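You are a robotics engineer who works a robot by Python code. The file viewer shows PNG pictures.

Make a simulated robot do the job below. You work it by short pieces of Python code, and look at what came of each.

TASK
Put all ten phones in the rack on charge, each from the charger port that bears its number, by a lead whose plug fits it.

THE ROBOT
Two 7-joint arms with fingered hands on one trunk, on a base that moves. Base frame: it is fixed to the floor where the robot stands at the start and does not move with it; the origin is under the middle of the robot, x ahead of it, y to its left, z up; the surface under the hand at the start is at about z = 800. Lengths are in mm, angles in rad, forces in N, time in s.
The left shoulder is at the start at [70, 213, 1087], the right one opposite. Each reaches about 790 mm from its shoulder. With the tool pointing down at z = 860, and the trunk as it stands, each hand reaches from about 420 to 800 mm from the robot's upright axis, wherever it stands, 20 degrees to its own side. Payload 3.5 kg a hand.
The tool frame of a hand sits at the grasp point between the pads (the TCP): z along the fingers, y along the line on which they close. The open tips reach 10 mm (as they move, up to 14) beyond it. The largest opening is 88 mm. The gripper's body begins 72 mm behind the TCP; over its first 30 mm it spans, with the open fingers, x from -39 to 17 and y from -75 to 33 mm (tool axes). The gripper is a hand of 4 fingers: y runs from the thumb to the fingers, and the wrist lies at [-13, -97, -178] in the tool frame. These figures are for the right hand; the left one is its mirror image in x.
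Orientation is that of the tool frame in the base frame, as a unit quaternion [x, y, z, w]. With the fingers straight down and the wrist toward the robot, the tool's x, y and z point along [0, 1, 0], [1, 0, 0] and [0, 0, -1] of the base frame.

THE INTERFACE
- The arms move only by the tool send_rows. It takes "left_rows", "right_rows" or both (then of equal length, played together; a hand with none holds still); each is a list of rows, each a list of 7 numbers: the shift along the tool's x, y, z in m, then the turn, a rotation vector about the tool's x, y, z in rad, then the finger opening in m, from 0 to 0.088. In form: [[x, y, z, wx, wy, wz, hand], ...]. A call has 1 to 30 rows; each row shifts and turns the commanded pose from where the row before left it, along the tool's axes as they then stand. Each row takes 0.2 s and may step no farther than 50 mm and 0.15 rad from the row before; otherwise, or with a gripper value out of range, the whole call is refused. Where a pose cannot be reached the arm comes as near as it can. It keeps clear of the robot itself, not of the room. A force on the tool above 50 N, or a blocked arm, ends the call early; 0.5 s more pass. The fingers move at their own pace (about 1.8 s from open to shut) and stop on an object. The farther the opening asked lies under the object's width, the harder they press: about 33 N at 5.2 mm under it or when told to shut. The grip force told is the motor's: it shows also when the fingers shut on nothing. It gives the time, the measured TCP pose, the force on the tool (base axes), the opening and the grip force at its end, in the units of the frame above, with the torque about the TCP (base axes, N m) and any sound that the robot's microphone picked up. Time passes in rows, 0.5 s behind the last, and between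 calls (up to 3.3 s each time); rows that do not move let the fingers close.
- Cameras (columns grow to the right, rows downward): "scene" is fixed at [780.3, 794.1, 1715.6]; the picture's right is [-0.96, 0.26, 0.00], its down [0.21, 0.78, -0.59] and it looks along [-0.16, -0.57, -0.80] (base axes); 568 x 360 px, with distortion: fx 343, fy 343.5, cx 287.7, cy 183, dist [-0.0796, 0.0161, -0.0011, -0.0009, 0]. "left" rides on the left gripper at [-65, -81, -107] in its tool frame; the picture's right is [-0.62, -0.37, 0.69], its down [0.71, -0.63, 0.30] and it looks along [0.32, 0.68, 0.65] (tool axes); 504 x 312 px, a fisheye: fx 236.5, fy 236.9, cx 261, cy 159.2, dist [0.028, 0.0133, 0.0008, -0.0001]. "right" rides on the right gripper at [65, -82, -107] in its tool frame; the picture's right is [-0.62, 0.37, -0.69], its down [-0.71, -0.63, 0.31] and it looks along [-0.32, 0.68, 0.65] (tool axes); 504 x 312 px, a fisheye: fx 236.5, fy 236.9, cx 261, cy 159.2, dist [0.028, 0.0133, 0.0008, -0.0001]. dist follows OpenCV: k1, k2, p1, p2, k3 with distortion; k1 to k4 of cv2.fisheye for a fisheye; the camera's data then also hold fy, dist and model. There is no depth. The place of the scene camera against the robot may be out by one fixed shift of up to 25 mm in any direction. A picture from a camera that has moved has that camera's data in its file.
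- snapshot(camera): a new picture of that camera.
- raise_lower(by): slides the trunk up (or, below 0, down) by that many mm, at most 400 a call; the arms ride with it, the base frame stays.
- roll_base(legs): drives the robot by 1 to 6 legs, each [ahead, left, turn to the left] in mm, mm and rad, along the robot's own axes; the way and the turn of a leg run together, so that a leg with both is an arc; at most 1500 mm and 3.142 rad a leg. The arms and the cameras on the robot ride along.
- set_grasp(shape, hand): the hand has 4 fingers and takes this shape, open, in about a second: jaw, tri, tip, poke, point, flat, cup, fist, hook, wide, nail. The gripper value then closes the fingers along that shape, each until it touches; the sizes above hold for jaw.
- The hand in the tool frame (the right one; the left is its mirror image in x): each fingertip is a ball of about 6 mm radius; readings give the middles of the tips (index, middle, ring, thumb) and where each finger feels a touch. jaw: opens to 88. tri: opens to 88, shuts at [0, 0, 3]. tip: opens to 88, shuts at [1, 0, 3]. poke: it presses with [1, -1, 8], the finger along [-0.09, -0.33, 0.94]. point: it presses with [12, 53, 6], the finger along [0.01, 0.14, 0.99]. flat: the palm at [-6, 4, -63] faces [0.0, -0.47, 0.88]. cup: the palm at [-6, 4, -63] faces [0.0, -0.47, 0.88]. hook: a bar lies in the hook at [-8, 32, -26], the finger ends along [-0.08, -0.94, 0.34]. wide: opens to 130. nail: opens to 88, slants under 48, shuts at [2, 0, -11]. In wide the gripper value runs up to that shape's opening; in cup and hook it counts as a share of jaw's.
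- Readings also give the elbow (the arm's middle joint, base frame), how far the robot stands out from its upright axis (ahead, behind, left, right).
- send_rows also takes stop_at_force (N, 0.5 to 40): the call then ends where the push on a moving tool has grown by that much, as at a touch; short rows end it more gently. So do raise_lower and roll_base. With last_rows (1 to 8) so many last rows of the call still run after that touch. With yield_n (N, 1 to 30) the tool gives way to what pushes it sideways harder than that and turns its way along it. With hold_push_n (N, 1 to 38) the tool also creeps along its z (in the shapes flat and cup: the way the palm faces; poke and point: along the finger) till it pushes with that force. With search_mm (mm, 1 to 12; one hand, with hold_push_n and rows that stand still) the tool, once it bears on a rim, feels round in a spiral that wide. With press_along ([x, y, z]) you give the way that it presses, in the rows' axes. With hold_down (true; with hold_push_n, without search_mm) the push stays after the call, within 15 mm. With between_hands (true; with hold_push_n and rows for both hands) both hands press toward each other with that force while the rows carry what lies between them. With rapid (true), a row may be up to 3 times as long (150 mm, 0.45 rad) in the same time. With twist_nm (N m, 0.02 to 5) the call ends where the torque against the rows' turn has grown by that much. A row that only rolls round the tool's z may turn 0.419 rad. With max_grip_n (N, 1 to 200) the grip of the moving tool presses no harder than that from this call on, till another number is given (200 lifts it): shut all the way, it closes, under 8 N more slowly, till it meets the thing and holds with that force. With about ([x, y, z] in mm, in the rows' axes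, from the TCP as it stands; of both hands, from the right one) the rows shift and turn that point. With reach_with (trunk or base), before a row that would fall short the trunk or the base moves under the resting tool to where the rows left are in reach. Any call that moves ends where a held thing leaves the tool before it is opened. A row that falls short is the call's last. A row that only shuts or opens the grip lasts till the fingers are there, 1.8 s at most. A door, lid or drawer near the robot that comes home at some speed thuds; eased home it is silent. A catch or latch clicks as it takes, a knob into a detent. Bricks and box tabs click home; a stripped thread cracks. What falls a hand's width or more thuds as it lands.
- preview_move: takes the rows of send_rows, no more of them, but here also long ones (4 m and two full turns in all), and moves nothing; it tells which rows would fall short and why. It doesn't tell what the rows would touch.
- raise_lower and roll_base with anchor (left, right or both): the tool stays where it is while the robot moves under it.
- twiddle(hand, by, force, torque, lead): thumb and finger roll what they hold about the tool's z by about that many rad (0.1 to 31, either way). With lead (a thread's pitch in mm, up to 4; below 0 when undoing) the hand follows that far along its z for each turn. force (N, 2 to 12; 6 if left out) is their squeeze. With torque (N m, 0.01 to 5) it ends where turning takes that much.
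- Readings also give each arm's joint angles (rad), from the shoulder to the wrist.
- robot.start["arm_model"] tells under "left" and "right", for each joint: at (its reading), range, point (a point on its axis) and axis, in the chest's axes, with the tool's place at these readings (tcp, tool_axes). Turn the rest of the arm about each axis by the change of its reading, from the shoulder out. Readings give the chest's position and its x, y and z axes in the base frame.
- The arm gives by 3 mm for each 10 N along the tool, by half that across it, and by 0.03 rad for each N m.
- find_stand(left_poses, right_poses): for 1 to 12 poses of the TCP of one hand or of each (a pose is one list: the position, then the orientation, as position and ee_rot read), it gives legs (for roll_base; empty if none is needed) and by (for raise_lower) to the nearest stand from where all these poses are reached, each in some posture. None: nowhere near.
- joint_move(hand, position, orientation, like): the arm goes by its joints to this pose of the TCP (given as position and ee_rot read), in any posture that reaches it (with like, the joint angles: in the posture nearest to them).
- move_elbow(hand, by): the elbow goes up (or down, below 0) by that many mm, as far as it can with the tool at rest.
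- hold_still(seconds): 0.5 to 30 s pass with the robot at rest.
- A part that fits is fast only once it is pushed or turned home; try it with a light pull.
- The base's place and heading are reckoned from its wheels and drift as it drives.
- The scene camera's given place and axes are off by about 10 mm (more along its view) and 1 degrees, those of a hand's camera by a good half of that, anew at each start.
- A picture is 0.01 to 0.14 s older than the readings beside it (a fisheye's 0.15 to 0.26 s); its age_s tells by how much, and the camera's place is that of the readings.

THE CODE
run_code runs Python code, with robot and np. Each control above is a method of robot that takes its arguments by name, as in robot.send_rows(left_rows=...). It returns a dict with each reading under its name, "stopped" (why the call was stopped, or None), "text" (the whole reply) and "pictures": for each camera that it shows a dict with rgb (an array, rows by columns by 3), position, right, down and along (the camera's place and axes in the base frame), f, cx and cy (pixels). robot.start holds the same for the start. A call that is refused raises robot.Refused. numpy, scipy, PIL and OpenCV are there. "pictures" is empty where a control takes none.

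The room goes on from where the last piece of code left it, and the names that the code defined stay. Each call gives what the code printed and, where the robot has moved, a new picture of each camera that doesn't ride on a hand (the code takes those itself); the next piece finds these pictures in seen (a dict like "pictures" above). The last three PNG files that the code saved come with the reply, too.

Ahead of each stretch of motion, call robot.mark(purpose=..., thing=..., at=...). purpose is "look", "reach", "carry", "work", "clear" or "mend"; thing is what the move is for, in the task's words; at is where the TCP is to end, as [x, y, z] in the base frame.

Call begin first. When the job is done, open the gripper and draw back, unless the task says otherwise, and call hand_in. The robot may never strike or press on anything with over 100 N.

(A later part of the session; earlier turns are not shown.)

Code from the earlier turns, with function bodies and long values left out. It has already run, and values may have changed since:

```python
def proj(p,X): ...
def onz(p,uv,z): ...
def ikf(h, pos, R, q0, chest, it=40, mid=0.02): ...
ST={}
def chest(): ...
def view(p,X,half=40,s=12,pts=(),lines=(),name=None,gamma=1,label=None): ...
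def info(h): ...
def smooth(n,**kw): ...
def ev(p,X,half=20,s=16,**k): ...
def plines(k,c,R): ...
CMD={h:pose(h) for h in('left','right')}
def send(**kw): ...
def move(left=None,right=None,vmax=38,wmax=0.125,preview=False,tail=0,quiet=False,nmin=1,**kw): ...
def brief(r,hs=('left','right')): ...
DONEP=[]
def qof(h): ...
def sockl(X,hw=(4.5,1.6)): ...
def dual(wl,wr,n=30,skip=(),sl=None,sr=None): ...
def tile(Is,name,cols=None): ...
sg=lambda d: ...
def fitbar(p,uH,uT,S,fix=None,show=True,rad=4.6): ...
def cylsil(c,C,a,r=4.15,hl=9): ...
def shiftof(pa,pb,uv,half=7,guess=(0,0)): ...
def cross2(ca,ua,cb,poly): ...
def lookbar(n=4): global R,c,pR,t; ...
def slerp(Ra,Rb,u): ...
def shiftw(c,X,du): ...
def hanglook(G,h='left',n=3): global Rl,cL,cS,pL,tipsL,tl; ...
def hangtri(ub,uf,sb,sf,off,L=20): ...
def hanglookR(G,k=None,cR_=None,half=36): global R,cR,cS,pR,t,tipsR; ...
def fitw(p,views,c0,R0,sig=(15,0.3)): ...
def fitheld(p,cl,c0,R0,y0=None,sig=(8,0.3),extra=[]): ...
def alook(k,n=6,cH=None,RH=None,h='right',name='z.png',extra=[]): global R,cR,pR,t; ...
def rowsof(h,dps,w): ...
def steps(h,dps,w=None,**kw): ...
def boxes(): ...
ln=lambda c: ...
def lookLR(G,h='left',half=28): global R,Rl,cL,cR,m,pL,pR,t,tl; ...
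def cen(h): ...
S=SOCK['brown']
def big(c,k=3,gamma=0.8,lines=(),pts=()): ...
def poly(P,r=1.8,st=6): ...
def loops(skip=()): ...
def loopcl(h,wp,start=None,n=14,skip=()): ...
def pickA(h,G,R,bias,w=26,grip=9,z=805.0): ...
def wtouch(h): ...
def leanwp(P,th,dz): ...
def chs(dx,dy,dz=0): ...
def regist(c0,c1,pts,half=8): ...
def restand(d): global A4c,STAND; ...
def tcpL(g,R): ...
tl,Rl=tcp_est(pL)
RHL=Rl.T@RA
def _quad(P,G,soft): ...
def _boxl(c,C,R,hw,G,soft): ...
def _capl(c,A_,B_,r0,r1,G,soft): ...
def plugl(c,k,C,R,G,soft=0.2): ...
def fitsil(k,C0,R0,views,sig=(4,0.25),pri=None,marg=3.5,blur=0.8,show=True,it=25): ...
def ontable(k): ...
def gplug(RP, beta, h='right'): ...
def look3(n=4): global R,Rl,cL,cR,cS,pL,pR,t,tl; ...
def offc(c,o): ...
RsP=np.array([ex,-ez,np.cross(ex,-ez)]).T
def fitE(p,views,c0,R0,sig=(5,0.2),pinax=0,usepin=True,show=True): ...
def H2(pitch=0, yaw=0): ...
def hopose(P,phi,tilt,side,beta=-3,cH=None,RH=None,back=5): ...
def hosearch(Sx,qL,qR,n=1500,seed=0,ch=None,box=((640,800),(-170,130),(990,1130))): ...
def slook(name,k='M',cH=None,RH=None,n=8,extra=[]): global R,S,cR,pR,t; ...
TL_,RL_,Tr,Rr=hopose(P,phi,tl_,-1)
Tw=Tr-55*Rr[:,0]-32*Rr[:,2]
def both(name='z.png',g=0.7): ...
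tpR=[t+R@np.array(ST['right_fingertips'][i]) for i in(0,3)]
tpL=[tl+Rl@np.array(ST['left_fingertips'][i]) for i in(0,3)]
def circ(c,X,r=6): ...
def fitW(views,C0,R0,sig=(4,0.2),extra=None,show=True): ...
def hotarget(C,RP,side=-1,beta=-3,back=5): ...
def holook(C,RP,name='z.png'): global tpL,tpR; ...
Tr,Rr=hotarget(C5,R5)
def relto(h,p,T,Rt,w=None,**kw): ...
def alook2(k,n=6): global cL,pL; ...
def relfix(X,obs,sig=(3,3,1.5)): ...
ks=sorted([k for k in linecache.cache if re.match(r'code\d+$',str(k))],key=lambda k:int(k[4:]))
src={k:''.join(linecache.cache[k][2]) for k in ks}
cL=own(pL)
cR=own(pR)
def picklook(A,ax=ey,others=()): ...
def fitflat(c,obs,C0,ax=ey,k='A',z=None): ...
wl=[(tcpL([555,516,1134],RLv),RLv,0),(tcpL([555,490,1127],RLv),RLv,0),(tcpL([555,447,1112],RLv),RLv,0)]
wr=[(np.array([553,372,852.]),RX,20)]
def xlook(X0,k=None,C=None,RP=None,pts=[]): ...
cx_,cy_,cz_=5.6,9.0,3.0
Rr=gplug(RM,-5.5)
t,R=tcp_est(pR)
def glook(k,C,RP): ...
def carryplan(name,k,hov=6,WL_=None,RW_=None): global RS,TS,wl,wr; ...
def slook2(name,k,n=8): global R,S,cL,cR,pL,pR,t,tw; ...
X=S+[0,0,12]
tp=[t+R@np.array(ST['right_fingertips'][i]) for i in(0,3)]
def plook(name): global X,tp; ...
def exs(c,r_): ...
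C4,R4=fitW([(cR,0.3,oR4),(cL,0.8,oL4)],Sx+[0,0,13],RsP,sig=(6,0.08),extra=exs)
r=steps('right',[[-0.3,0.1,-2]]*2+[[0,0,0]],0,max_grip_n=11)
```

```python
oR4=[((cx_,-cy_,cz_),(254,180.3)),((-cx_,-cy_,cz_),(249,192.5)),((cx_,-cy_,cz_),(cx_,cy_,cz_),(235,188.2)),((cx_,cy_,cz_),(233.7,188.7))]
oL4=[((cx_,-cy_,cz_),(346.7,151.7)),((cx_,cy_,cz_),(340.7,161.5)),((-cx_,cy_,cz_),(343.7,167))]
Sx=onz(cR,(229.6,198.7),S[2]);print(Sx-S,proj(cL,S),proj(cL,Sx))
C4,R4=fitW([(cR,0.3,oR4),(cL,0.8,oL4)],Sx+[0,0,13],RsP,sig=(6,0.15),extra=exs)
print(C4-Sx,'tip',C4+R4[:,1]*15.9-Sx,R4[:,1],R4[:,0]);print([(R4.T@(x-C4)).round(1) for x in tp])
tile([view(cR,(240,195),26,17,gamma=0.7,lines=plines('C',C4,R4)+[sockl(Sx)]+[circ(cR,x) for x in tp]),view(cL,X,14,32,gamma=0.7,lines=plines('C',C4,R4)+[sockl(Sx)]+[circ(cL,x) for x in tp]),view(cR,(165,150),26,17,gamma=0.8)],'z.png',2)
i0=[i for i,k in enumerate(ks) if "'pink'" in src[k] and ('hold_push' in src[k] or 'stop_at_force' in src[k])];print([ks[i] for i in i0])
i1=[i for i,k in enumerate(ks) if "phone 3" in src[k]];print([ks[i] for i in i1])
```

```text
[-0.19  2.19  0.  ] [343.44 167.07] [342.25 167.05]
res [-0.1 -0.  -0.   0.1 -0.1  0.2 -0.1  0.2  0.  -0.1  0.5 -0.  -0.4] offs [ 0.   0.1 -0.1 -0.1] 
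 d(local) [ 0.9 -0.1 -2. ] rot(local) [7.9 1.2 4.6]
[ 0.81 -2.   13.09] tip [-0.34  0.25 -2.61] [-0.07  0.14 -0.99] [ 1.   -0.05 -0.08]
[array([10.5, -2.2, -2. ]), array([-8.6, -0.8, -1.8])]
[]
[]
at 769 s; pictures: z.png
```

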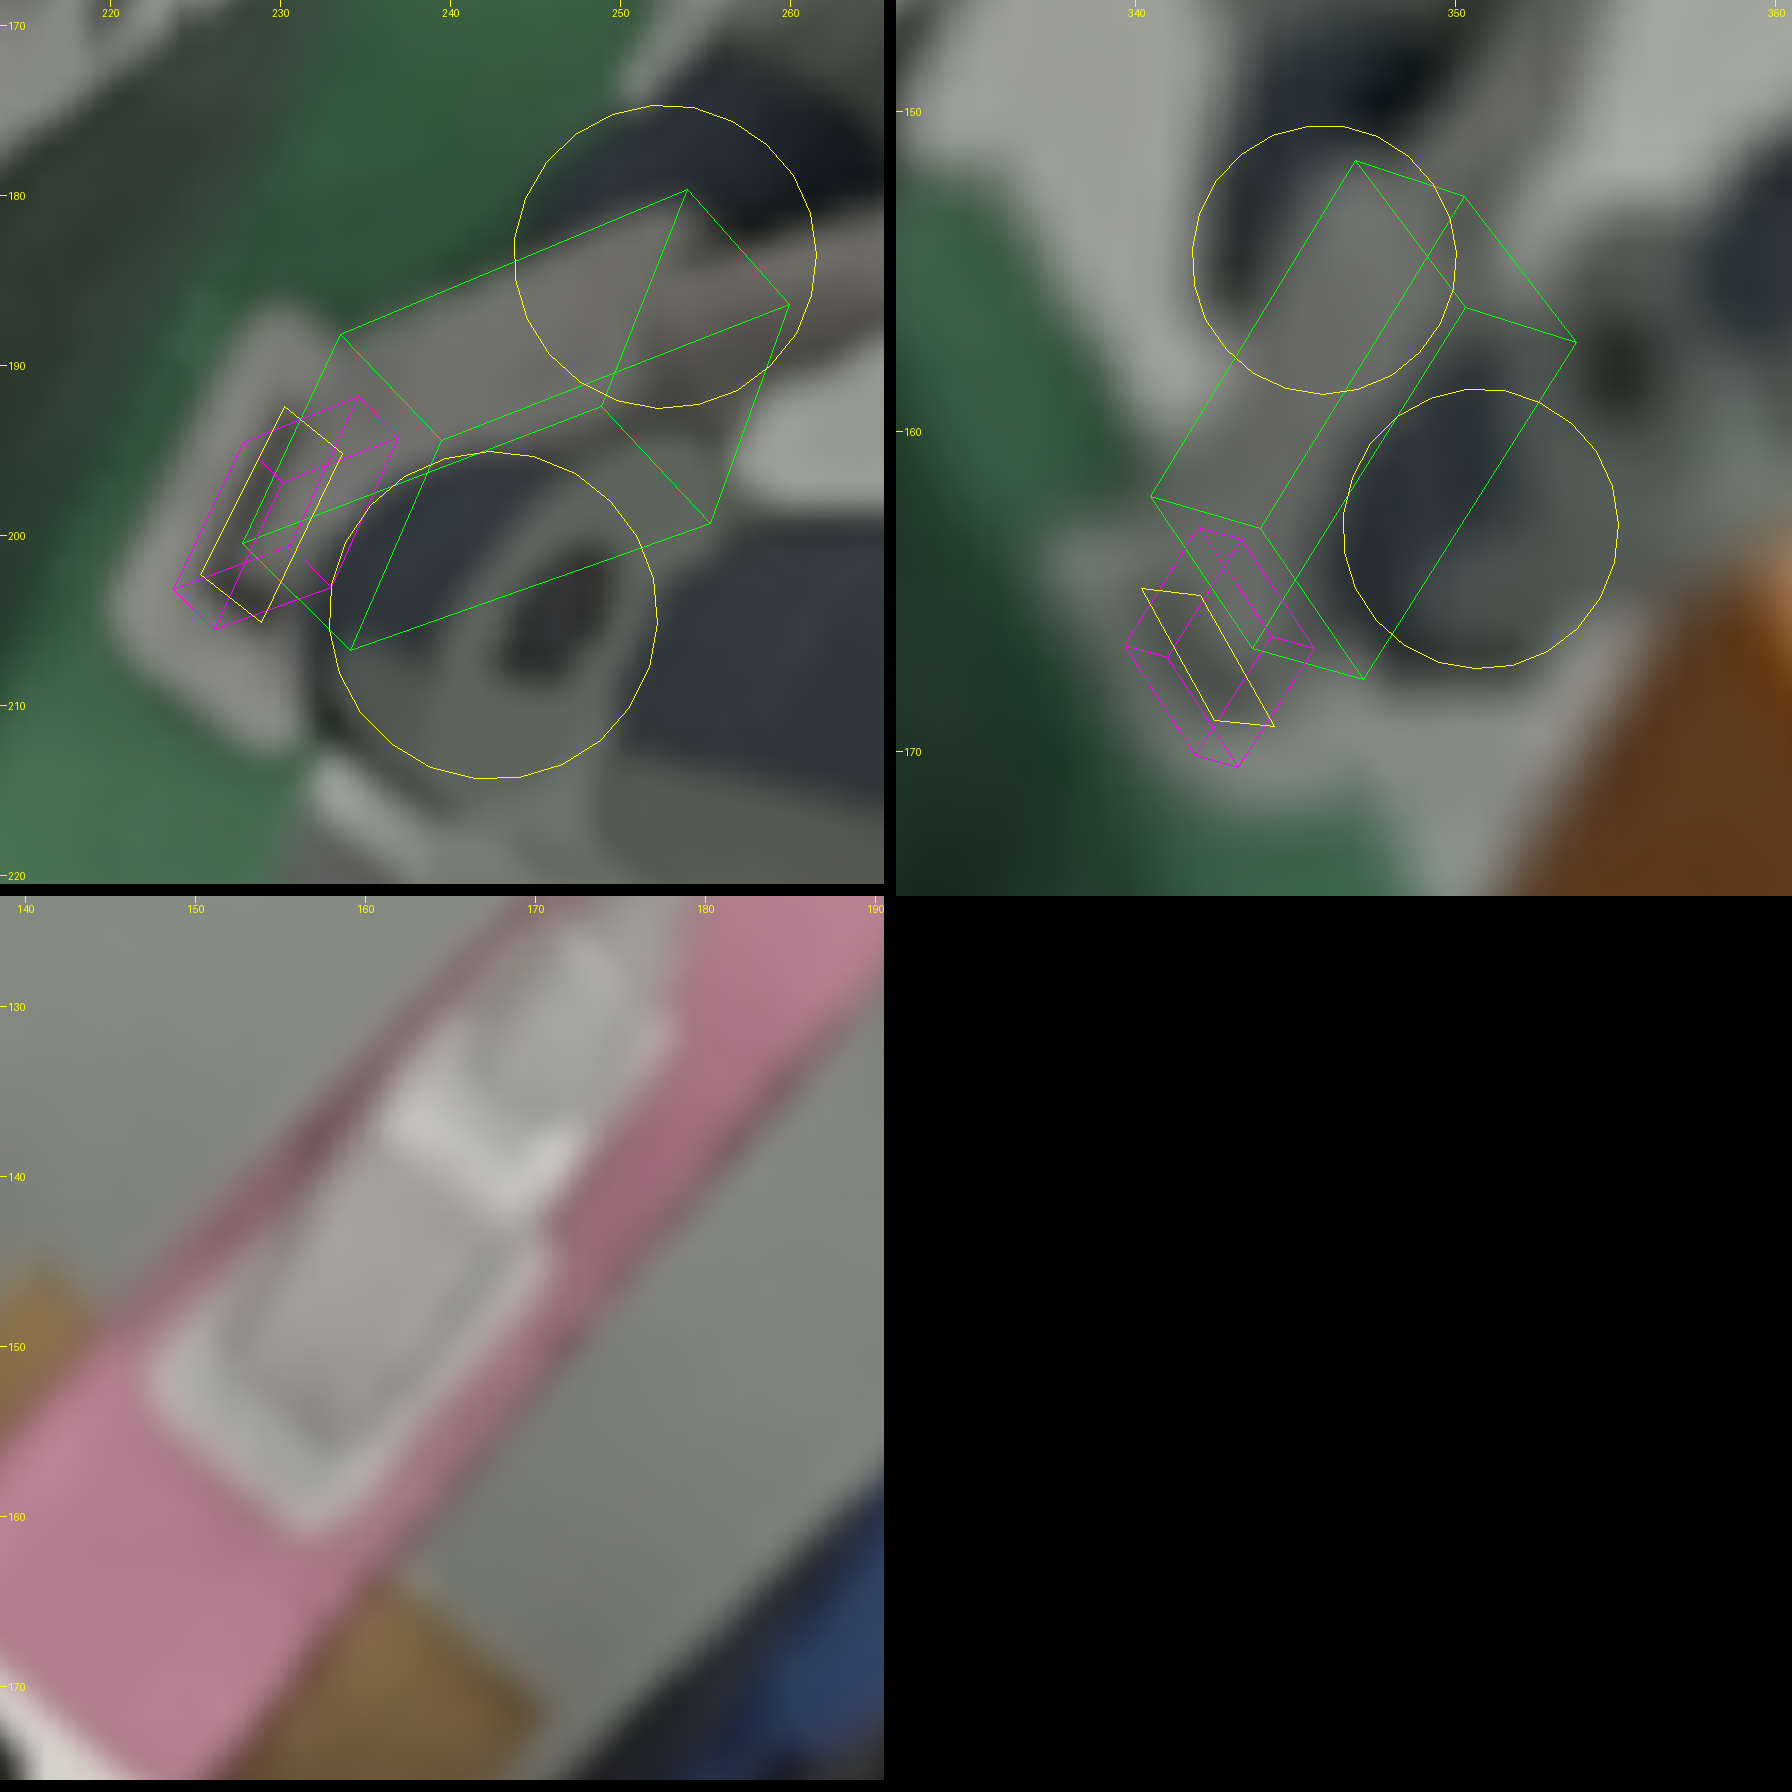

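```python
r=steps('right',[[-0.5,0.9,-0.3]]*3+[[0,0,0]]*2,0,max_grip_n=12);print(r.get('heard'));plook('green')
```

```text
t 769.6 stopped=None
 right p=[811.8, 459.1, 984.6] F=[0.47, -0.23, 9.78] w=9.5 g=12.1 q=[ 2.06 -0.07  0.55  1.08  0.54 -0.2  -0.05]
   touch [[1.1, 8.0, 2.3], None, None, [0.7, -3.8, 2.3]]
 heard: snap
  tips [[-0.2, 10.9, 2.9], [1.3, -7.8, 2.0]] mid [813.6 459.7 982.3] touch [[1.1, 8.0, 2.3], None, None, [0.7, -3.8, 2.3]]
snap
[array([ 9.4, -1.8, 11.4]), array([-9.1,  1.4, 11.3])]
at 770 s; pictures: scene, z.png
```

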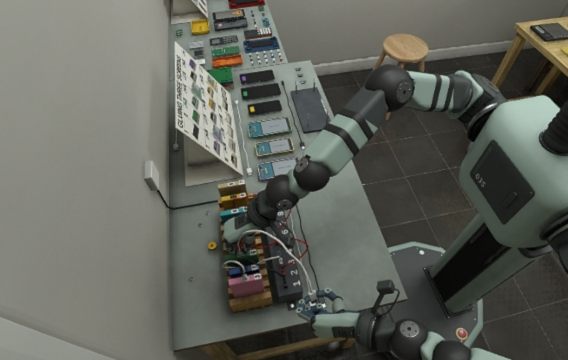

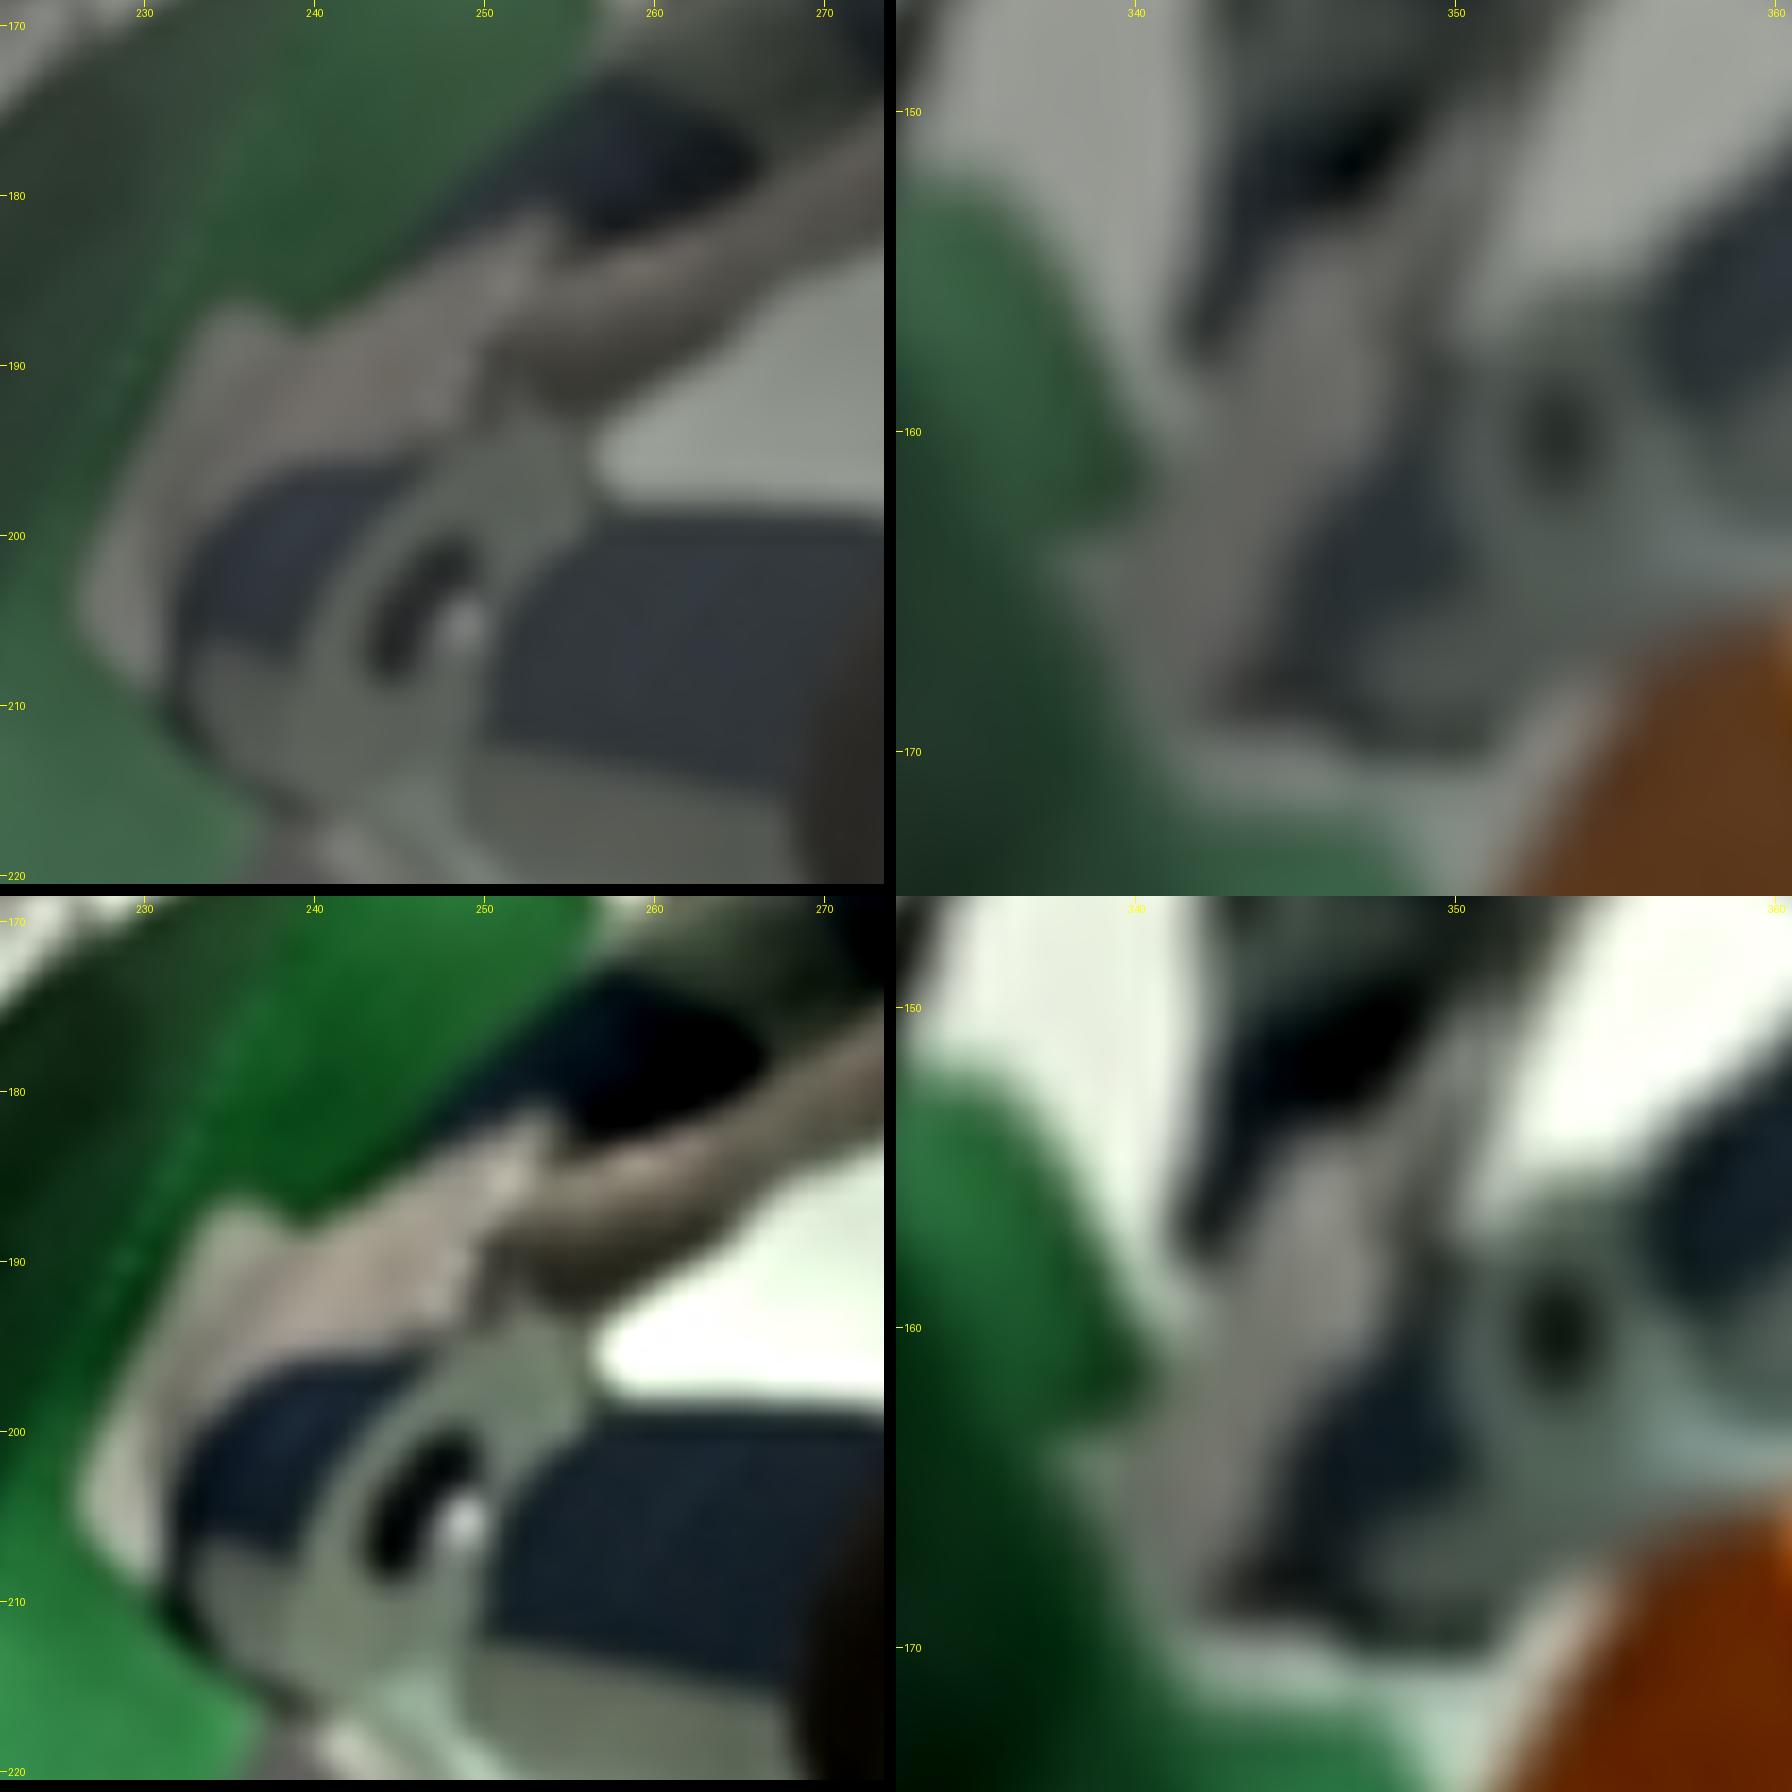

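```python
DONEP.append('green')
cHL=np.array([-3.0,-0.9,-8.6])
def hoplan(P,phi=43,tl_=(17,-3),rise=(0,-5.5,50)):
    global wl,wr,TL_,RL_,Tr,Rr,Tw
    P=np.array(P,float);TL_,RL_,Tr,Rr=hopose(P,phi,tl_,-1);Tw=Tr-50*Rr[:,0]-32*Rr[:,2]
    sv=dict(CMD);p0,R0=CMD['right'];p1=p0+np.array(rise,float);CMD['right']=(p1,R0)
    wr=[(p1+(Tw-p1)*[.18,.4,.6],slerp(R0,Rr,.25),23),(p1+(Tw-p1)*[.65,.96,1.05],slerp(R0,Rr,.68),22),(Tw,Rr,22)]
    pl0,Rl0=CMD['left']
    wl=[(pl0+(TL_-pl0)*[.02,.06,.15],slerp(Rl0,RL_,.08),0),(pl0+(TL_-pl0)*[.25,.52,.85],slerp(Rl0,RL_,.45),0),(TL_,RL_,0)]
    dual(wl,wr);print(loopcl('left',wl),loopcl('right',wr));CMD.update(sv)
    q,e_,m_=ikf('right',Tr,Rr,qof('right'),chest());print('grasp ik',round(e_,1),round(m_,2))
hoplan((730,392,1095));print(CMD['right'][0])
```

```text
mutual 28 at 30; dist [198. 187. 176. 164. 149. 135. 121. 111.  88.  72.  67.]
  left clear 110.1 ('Pgreen', 0.93) ikerr 0.0 margin 0.47 [1.76 0.07 1.19 1.59 0.23 1.24 0.33]
  right clear 20.2 ('Pgreen', 0.0) ikerr 0.0 margin 0.34 [ 2.55  0.27  0.7   1.59  1.01 -0.39  0.55]
[99, 91, 84, 81, 80, 83, 84, 82, 80, 79, 75, 74, 75, 74] [29, 45, 62, 79, 97, 101, 98, 98, 100, 103, 100, 98, 97, 96]
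grasp ik 0.0 0.45
[810.8 459.1 978.4]
at 770 s; pictures: none, as the robot has not moved
```

```python
def release_small(n,side=-1):
    robot.mark(purpose='clear',thing='small plug in phone %d'%n,at=(CMD['right'][0]+[0,5.5*side,50]).round().tolist())
    r=send(right_rows=rowsof('right',[[0.3,0,2],[0.3,0,2.5],[0.2,0,2.5]],20)+rowsof('right',[[0,0.5*side,7],[0,2*side,14],[0,3*side,22]],23));brief(r,['right']);print(r.get('heard'));return r
r=release_small(6)
if not r['stopped']:
    robot.mark(purpose='carry',thing='large plug of the lead for phone 6, to the right hand',at=TL_.round().tolist())
    r=smooth(17,left=wl,right=wr,tail=1);print(r.get('heard'));info('left')
look3(4);CA=tl+Rl@cHL;RA=Rl@RHL
def holook0(C,RP):
    tile([ev(cL,C,28,16,lines=plines('A',C,RP)),ev(cR,C,28,16,lines=plines('A',C,RP)),big(cL,2),big(cR,2)],'z.png',2)
holook0(CA,RA)
```

```text
t 771.3 stopped=None
 right p=[812.3, 455.6, 1030.2] F=[0.0, 0.0, 0.4] w=24.1 g=0.1 q=[ 2.15 -0.06  0.56  1.08  0.56 -0.3  -0.07]
None
t 775.8 stopped=None
 left p=[737.4, 384.9, 1088.7] F=[0.4, 0.5, -0.7] w=11.7 g=6.4 q=[1.76 0.07 1.18 1.61 0.22 1.26 0.33]
   touch [[-2.5, 7.1, -8.8], None, None, [-1.5, -9.2, -10.1]]
 right p=[689.1, 347.2, 1119.3] F=[0.0, 0.4, 0.7] w=23.0 g=0.1 q=[ 2.57  0.26  0.69  1.61  1.   -0.39  0.57]
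  err left [ 0.2  0.2 -2.4] [-0.1  0.   0. ]
  err right [-0.5  0.8  0.9] [-0.2  0.2 -0.2]
None
  tips [[-3.6, 11.5, -10.5], [-1.7, -13.0, -11.0]] mid [ 729.6  391.5 1093.1] touch [[-2.5, 7.1, -8.8], None, None, [-1.5, -9.2, -10.1]]
at 776 s; pictures: scene, z.png
```

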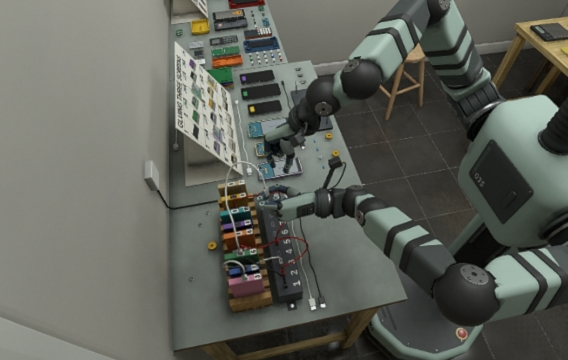

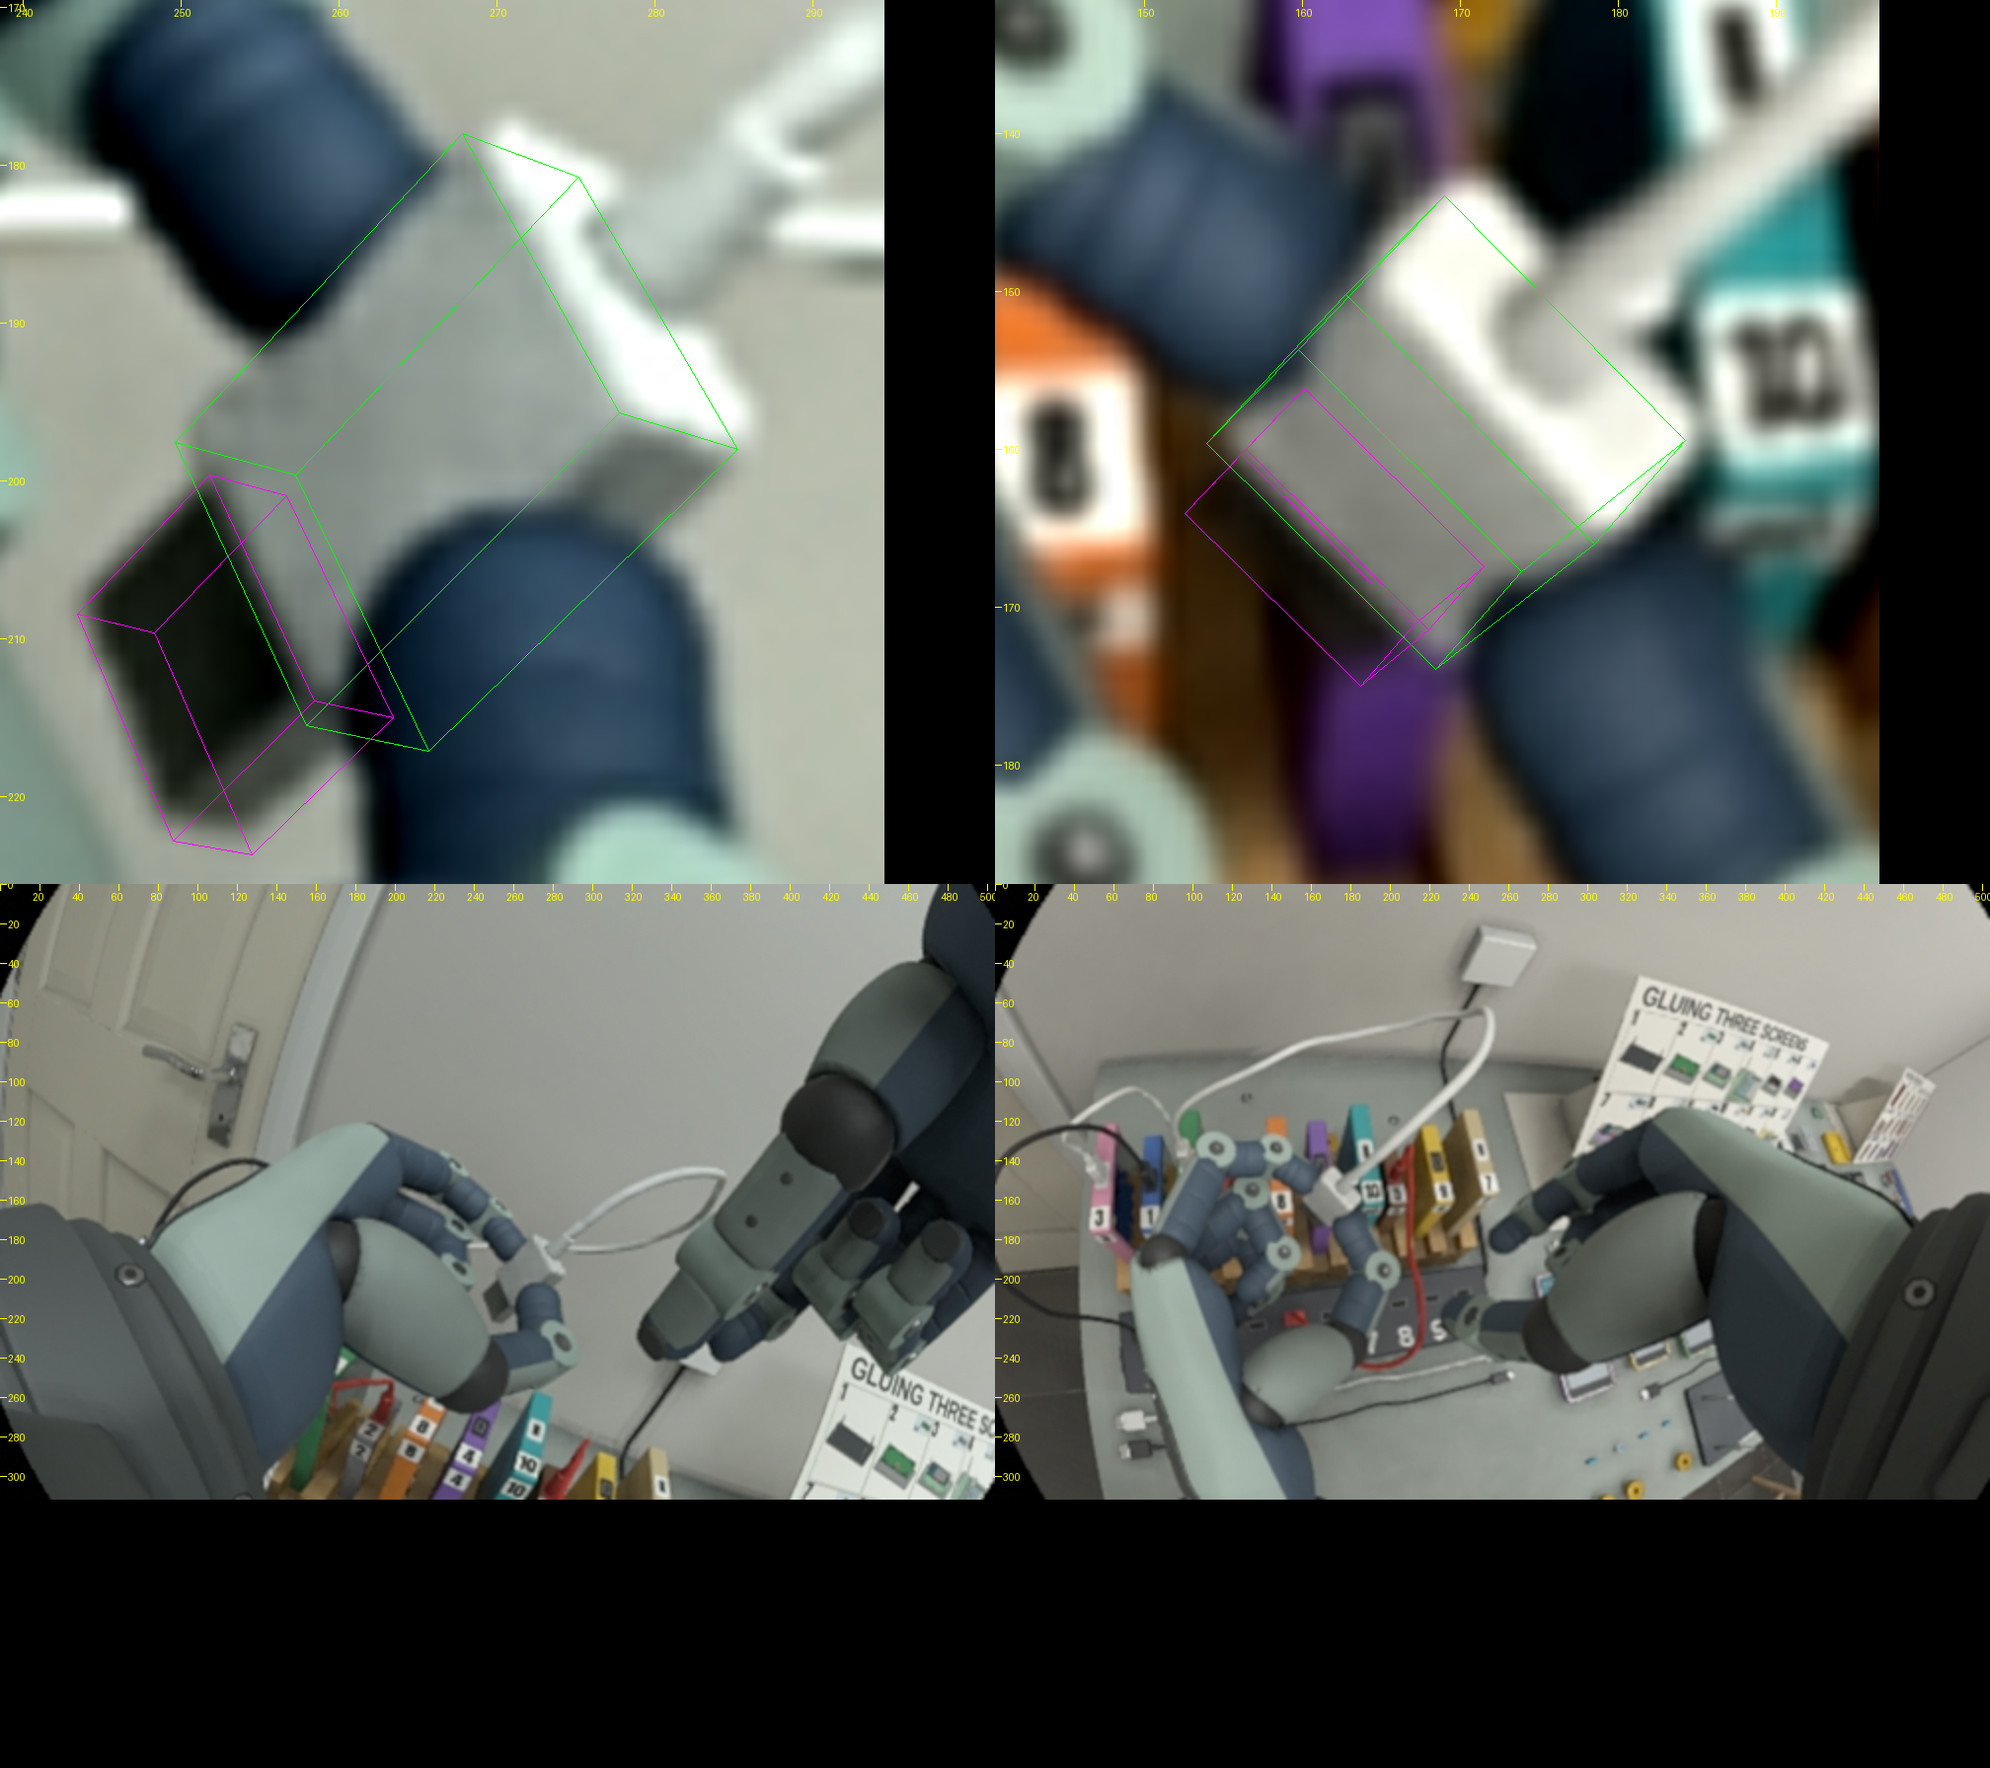

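```python
ax_,ay_,az_=7.3,9.1,3.3
def Aobs(L=None,Rr_=None):
    P_={'+b+':(ax_,-ay_,az_),'-b+':(-ax_,-ay_,az_),'-b-':(-ax_,-ay_,-az_),'+b-':(ax_,-ay_,-az_),'+f+':(ax_,ay_,az_),'-f+':(-ax_,ay_,az_),'-f-':(-ax_,ay_,-az_),'+f-':(ax_,ay_,-az_),'+t+':(6,18.5,2.25),'-t+':(-6,18.5,2.25),'-t-':(-6,18.5,-2.25),'+t-':(6,18.5,-2.25)}
    return [(P_[k],v) for k,v in L.items()]
oL=Aobs({'+b+':(269.7,177.3),'-b+':(279,195.3),'-b-':(286.3,197),'+f+':(250.3,197),'+t+':(243.7,207.7),'-t+':(249.7,221.3),'-t-':(254.3,222)})
oR=Aobs({'+b-':(170,142.7),'+b+':(164.3,149),'-b+':(179,165),'-b-':(185.3,158.7),'+f+':(155,159),'-f+':(169,172.5),'-t+':(163.7,173.5)})
C3,R3=fitW([(cL,0.8,oL),(cR,0.4,oR)],CA,RA)
def hogo(C3,R3,n,back=4.2):
    global Tr,Rr
    Tr,Rr=hotarget(C3,R3,back=back);off=(CMD['right'][0]-t)*0.5+[0,0,0.7]
    wr=[(Tr+off-18*Rr[:,0]-24*Rr[:,2],Rr,22),(Tr+off-2*Rr[:,0]-12*Rr[:,2],Rr,20),(Tr+off,Rr,18)]
    robot.mark(purpose='reach',thing='large plug of the lead for phone %d, in the left hand'%n,at=Tr.round().tolist())
    r=move(right=wr,nmin=8,tail=1);info('left');look3(6);holook(C3,R3)
hogo(C3,R3,6)
```

```text
res [-0.3  0.3 -0.  -0.2 -0.5  0.4  0.6 -0.7  0.  -0.6  0.1  0.3  0.4  0.5  0.   0.6 -0.   0.1  0.5 -0.5 -0.5 -0.3 -0.2 -0.5 -0.   0.1  0.1  0.6] offs [-0.4  0.2  0.1 -0.1] 
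 d(local) [ 0.1 -1.  -0.3] rot(local) [ 1.3 -0.4 -0.9]
t 778.1 stopped=None
 right p=[729.7, 390.1, 1101.1] F=[-0.6, 0.0, -0.5] w=18.8 g=0.1 q=[ 2.43  0.12  0.69  1.38  0.96 -0.44  0.57]
   touch [[1.2, 5.5, 1.3], None, None, [1.2, -3.0, 0.7]]
  err right [-0.4  3.5 -0.2] [-0.   0.2 -0.3]
  tips [[-3.6, 11.5, -10.5], [-1.7, -13.0, -11.0]] mid [ 729.9  391.6 1093.3] touch [[-2.6, 6.8, -10.7], None, None, [-1.7, -8.9, -11.3]]
R pinch in plug [ 2.4 -6.3 -0. ]
at 778 s; pictures: scene, z.png
```

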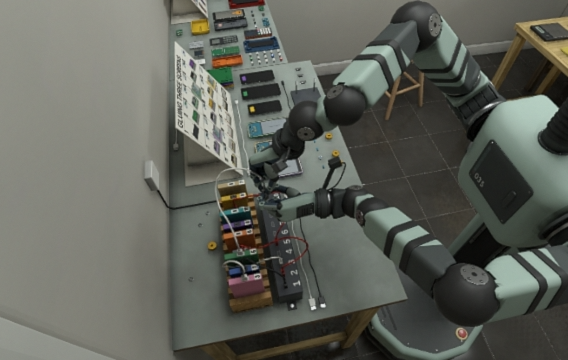

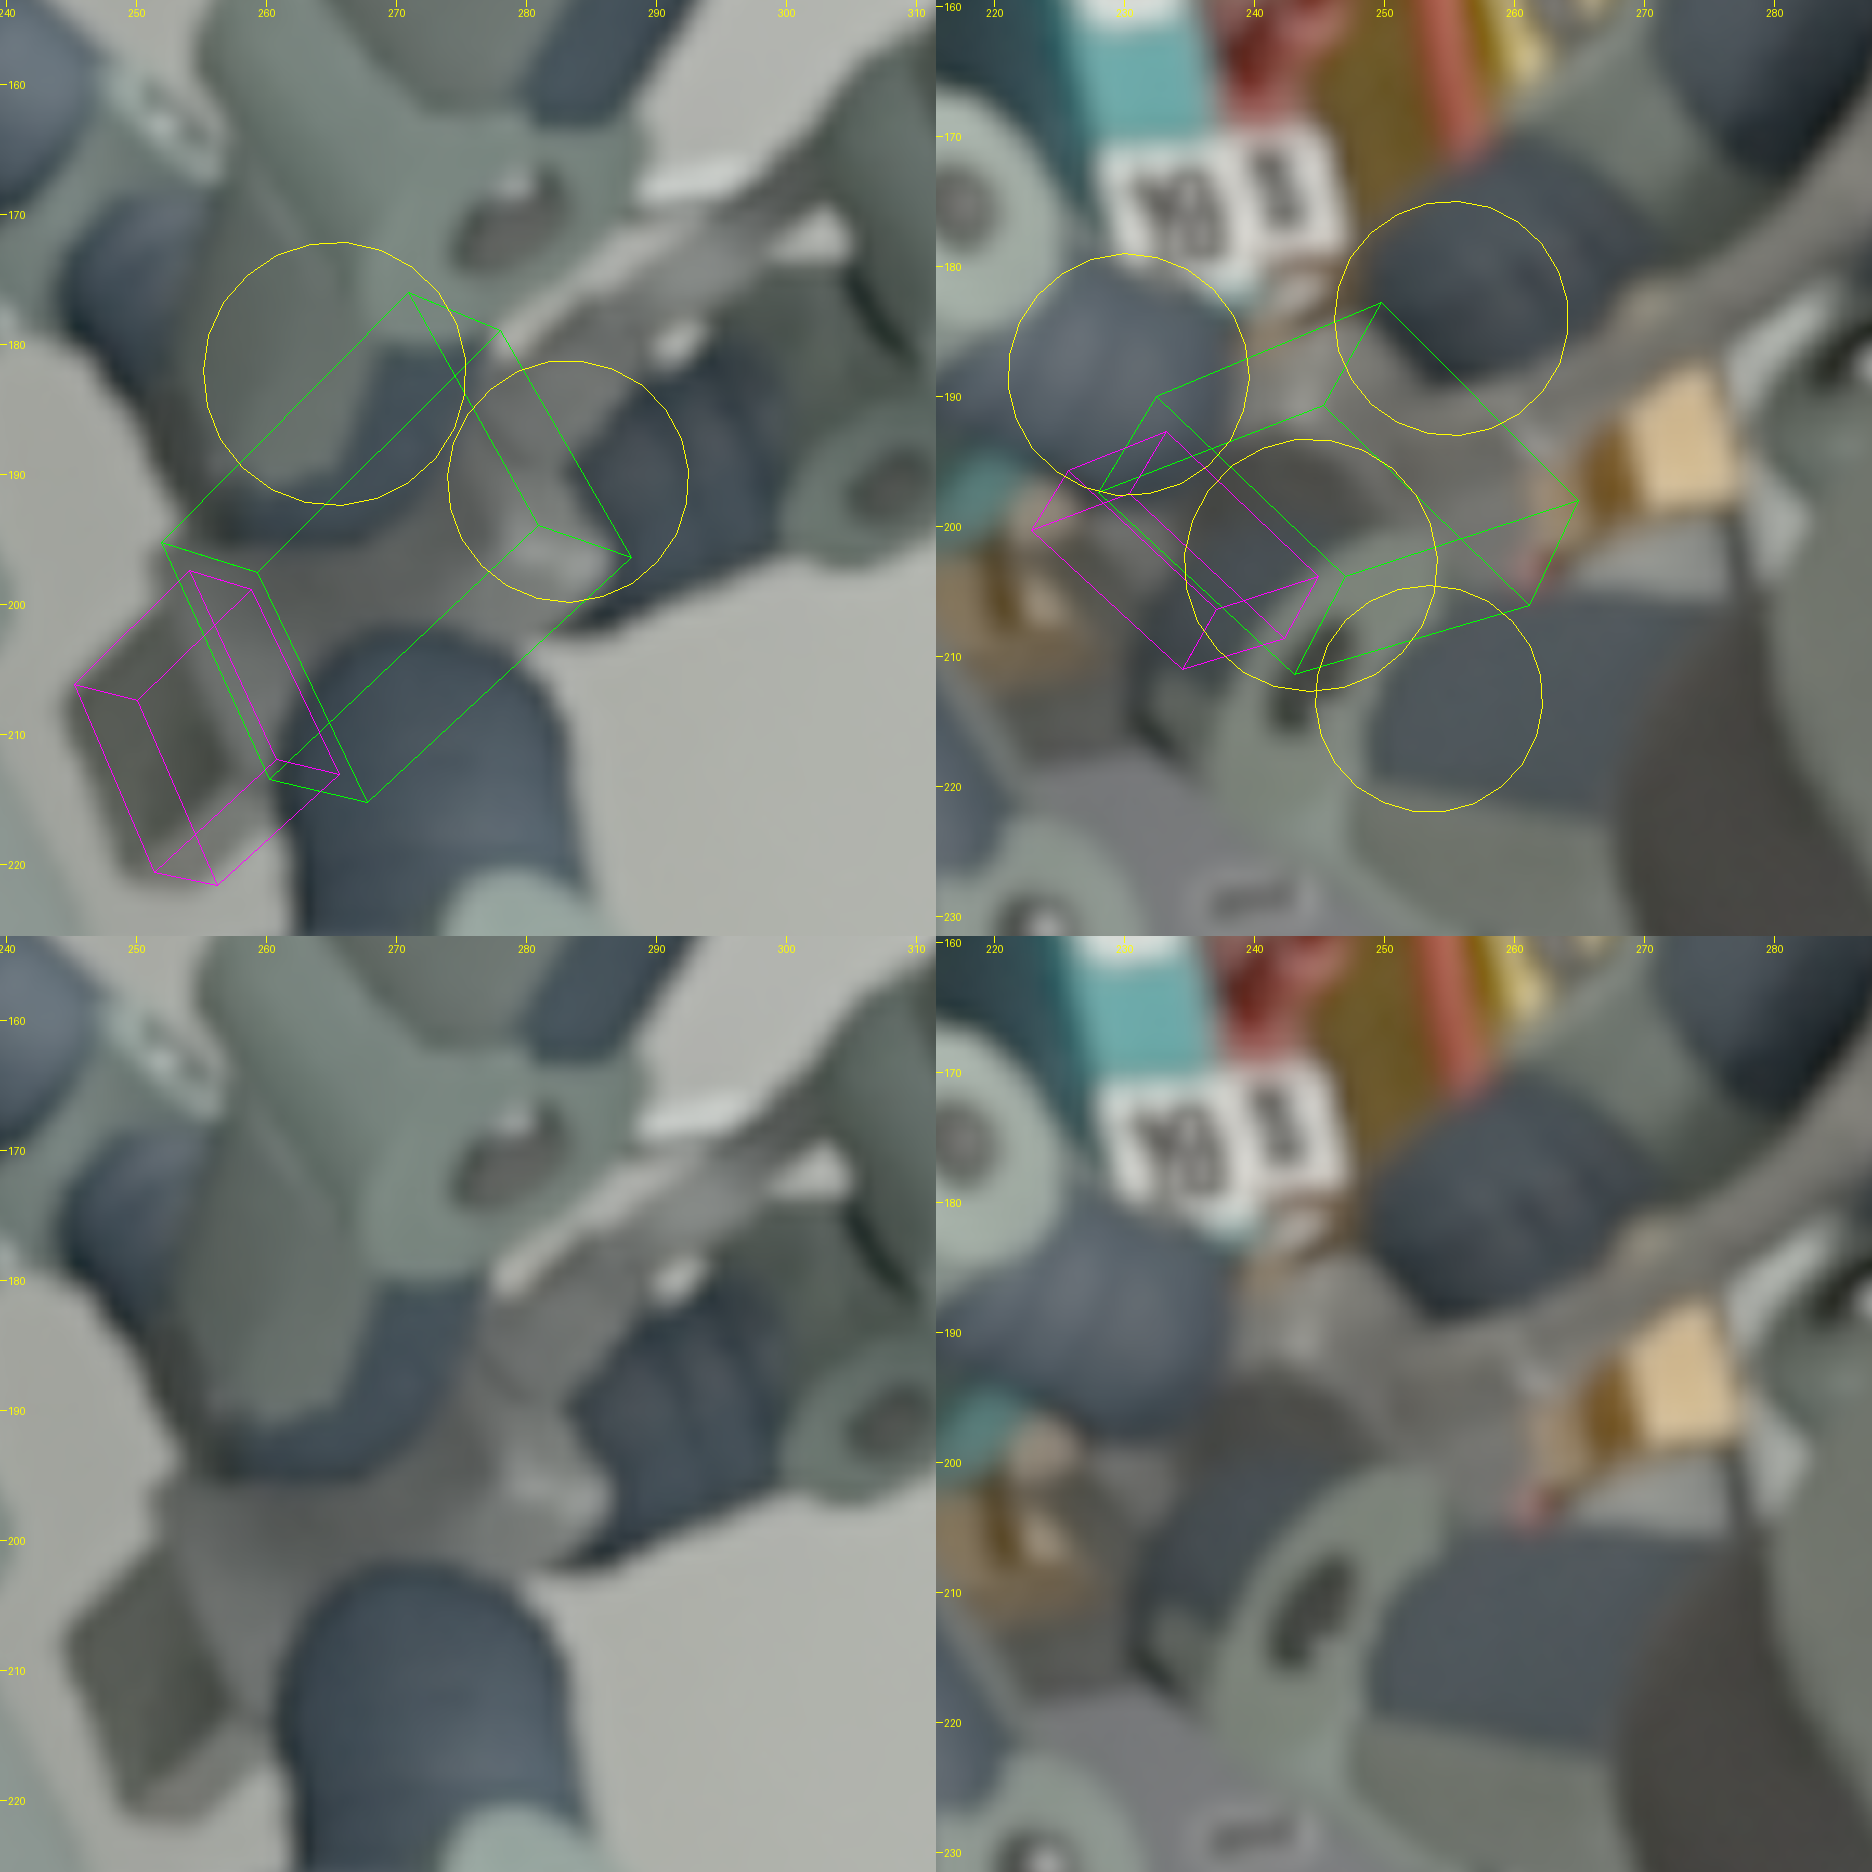

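```python
print(ST['right_fingertips'],ST['right_touch'],ST['right_width'],ST['right_contact_force'],ST['left_contact_force'])
print([(R3.T@(x-C3)).round(1) for x in tpR],[(R3.T@(x-C3)).round(1) for x in tpL])
tile([view(cL,(285,175),70,7,gamma=0.7),view(cR,(265,195),70,7,gamma=0.7)],'z.png',2)
```

```text
[[1.1, 10.6, 0.9], [-7.7, -3.8, -41.9], [-20.8, -6.2, -47.9], [1.7, -7.1, 0.3]] [[1.2, 5.5, 1.3], None, None, [1.2, -3.0, 0.7]] 18.8 [-0.6, 0.0, -0.5] [1.3, 0.0, 0.3]
[array([ 2. , -6. , -8.9]), array([ 2.7, -6.6,  8.8])] [array([12.5,  1.7,  2.2]), array([-12.1,   3.2,   2.9])]
at 778 s; pictures: z.png
```

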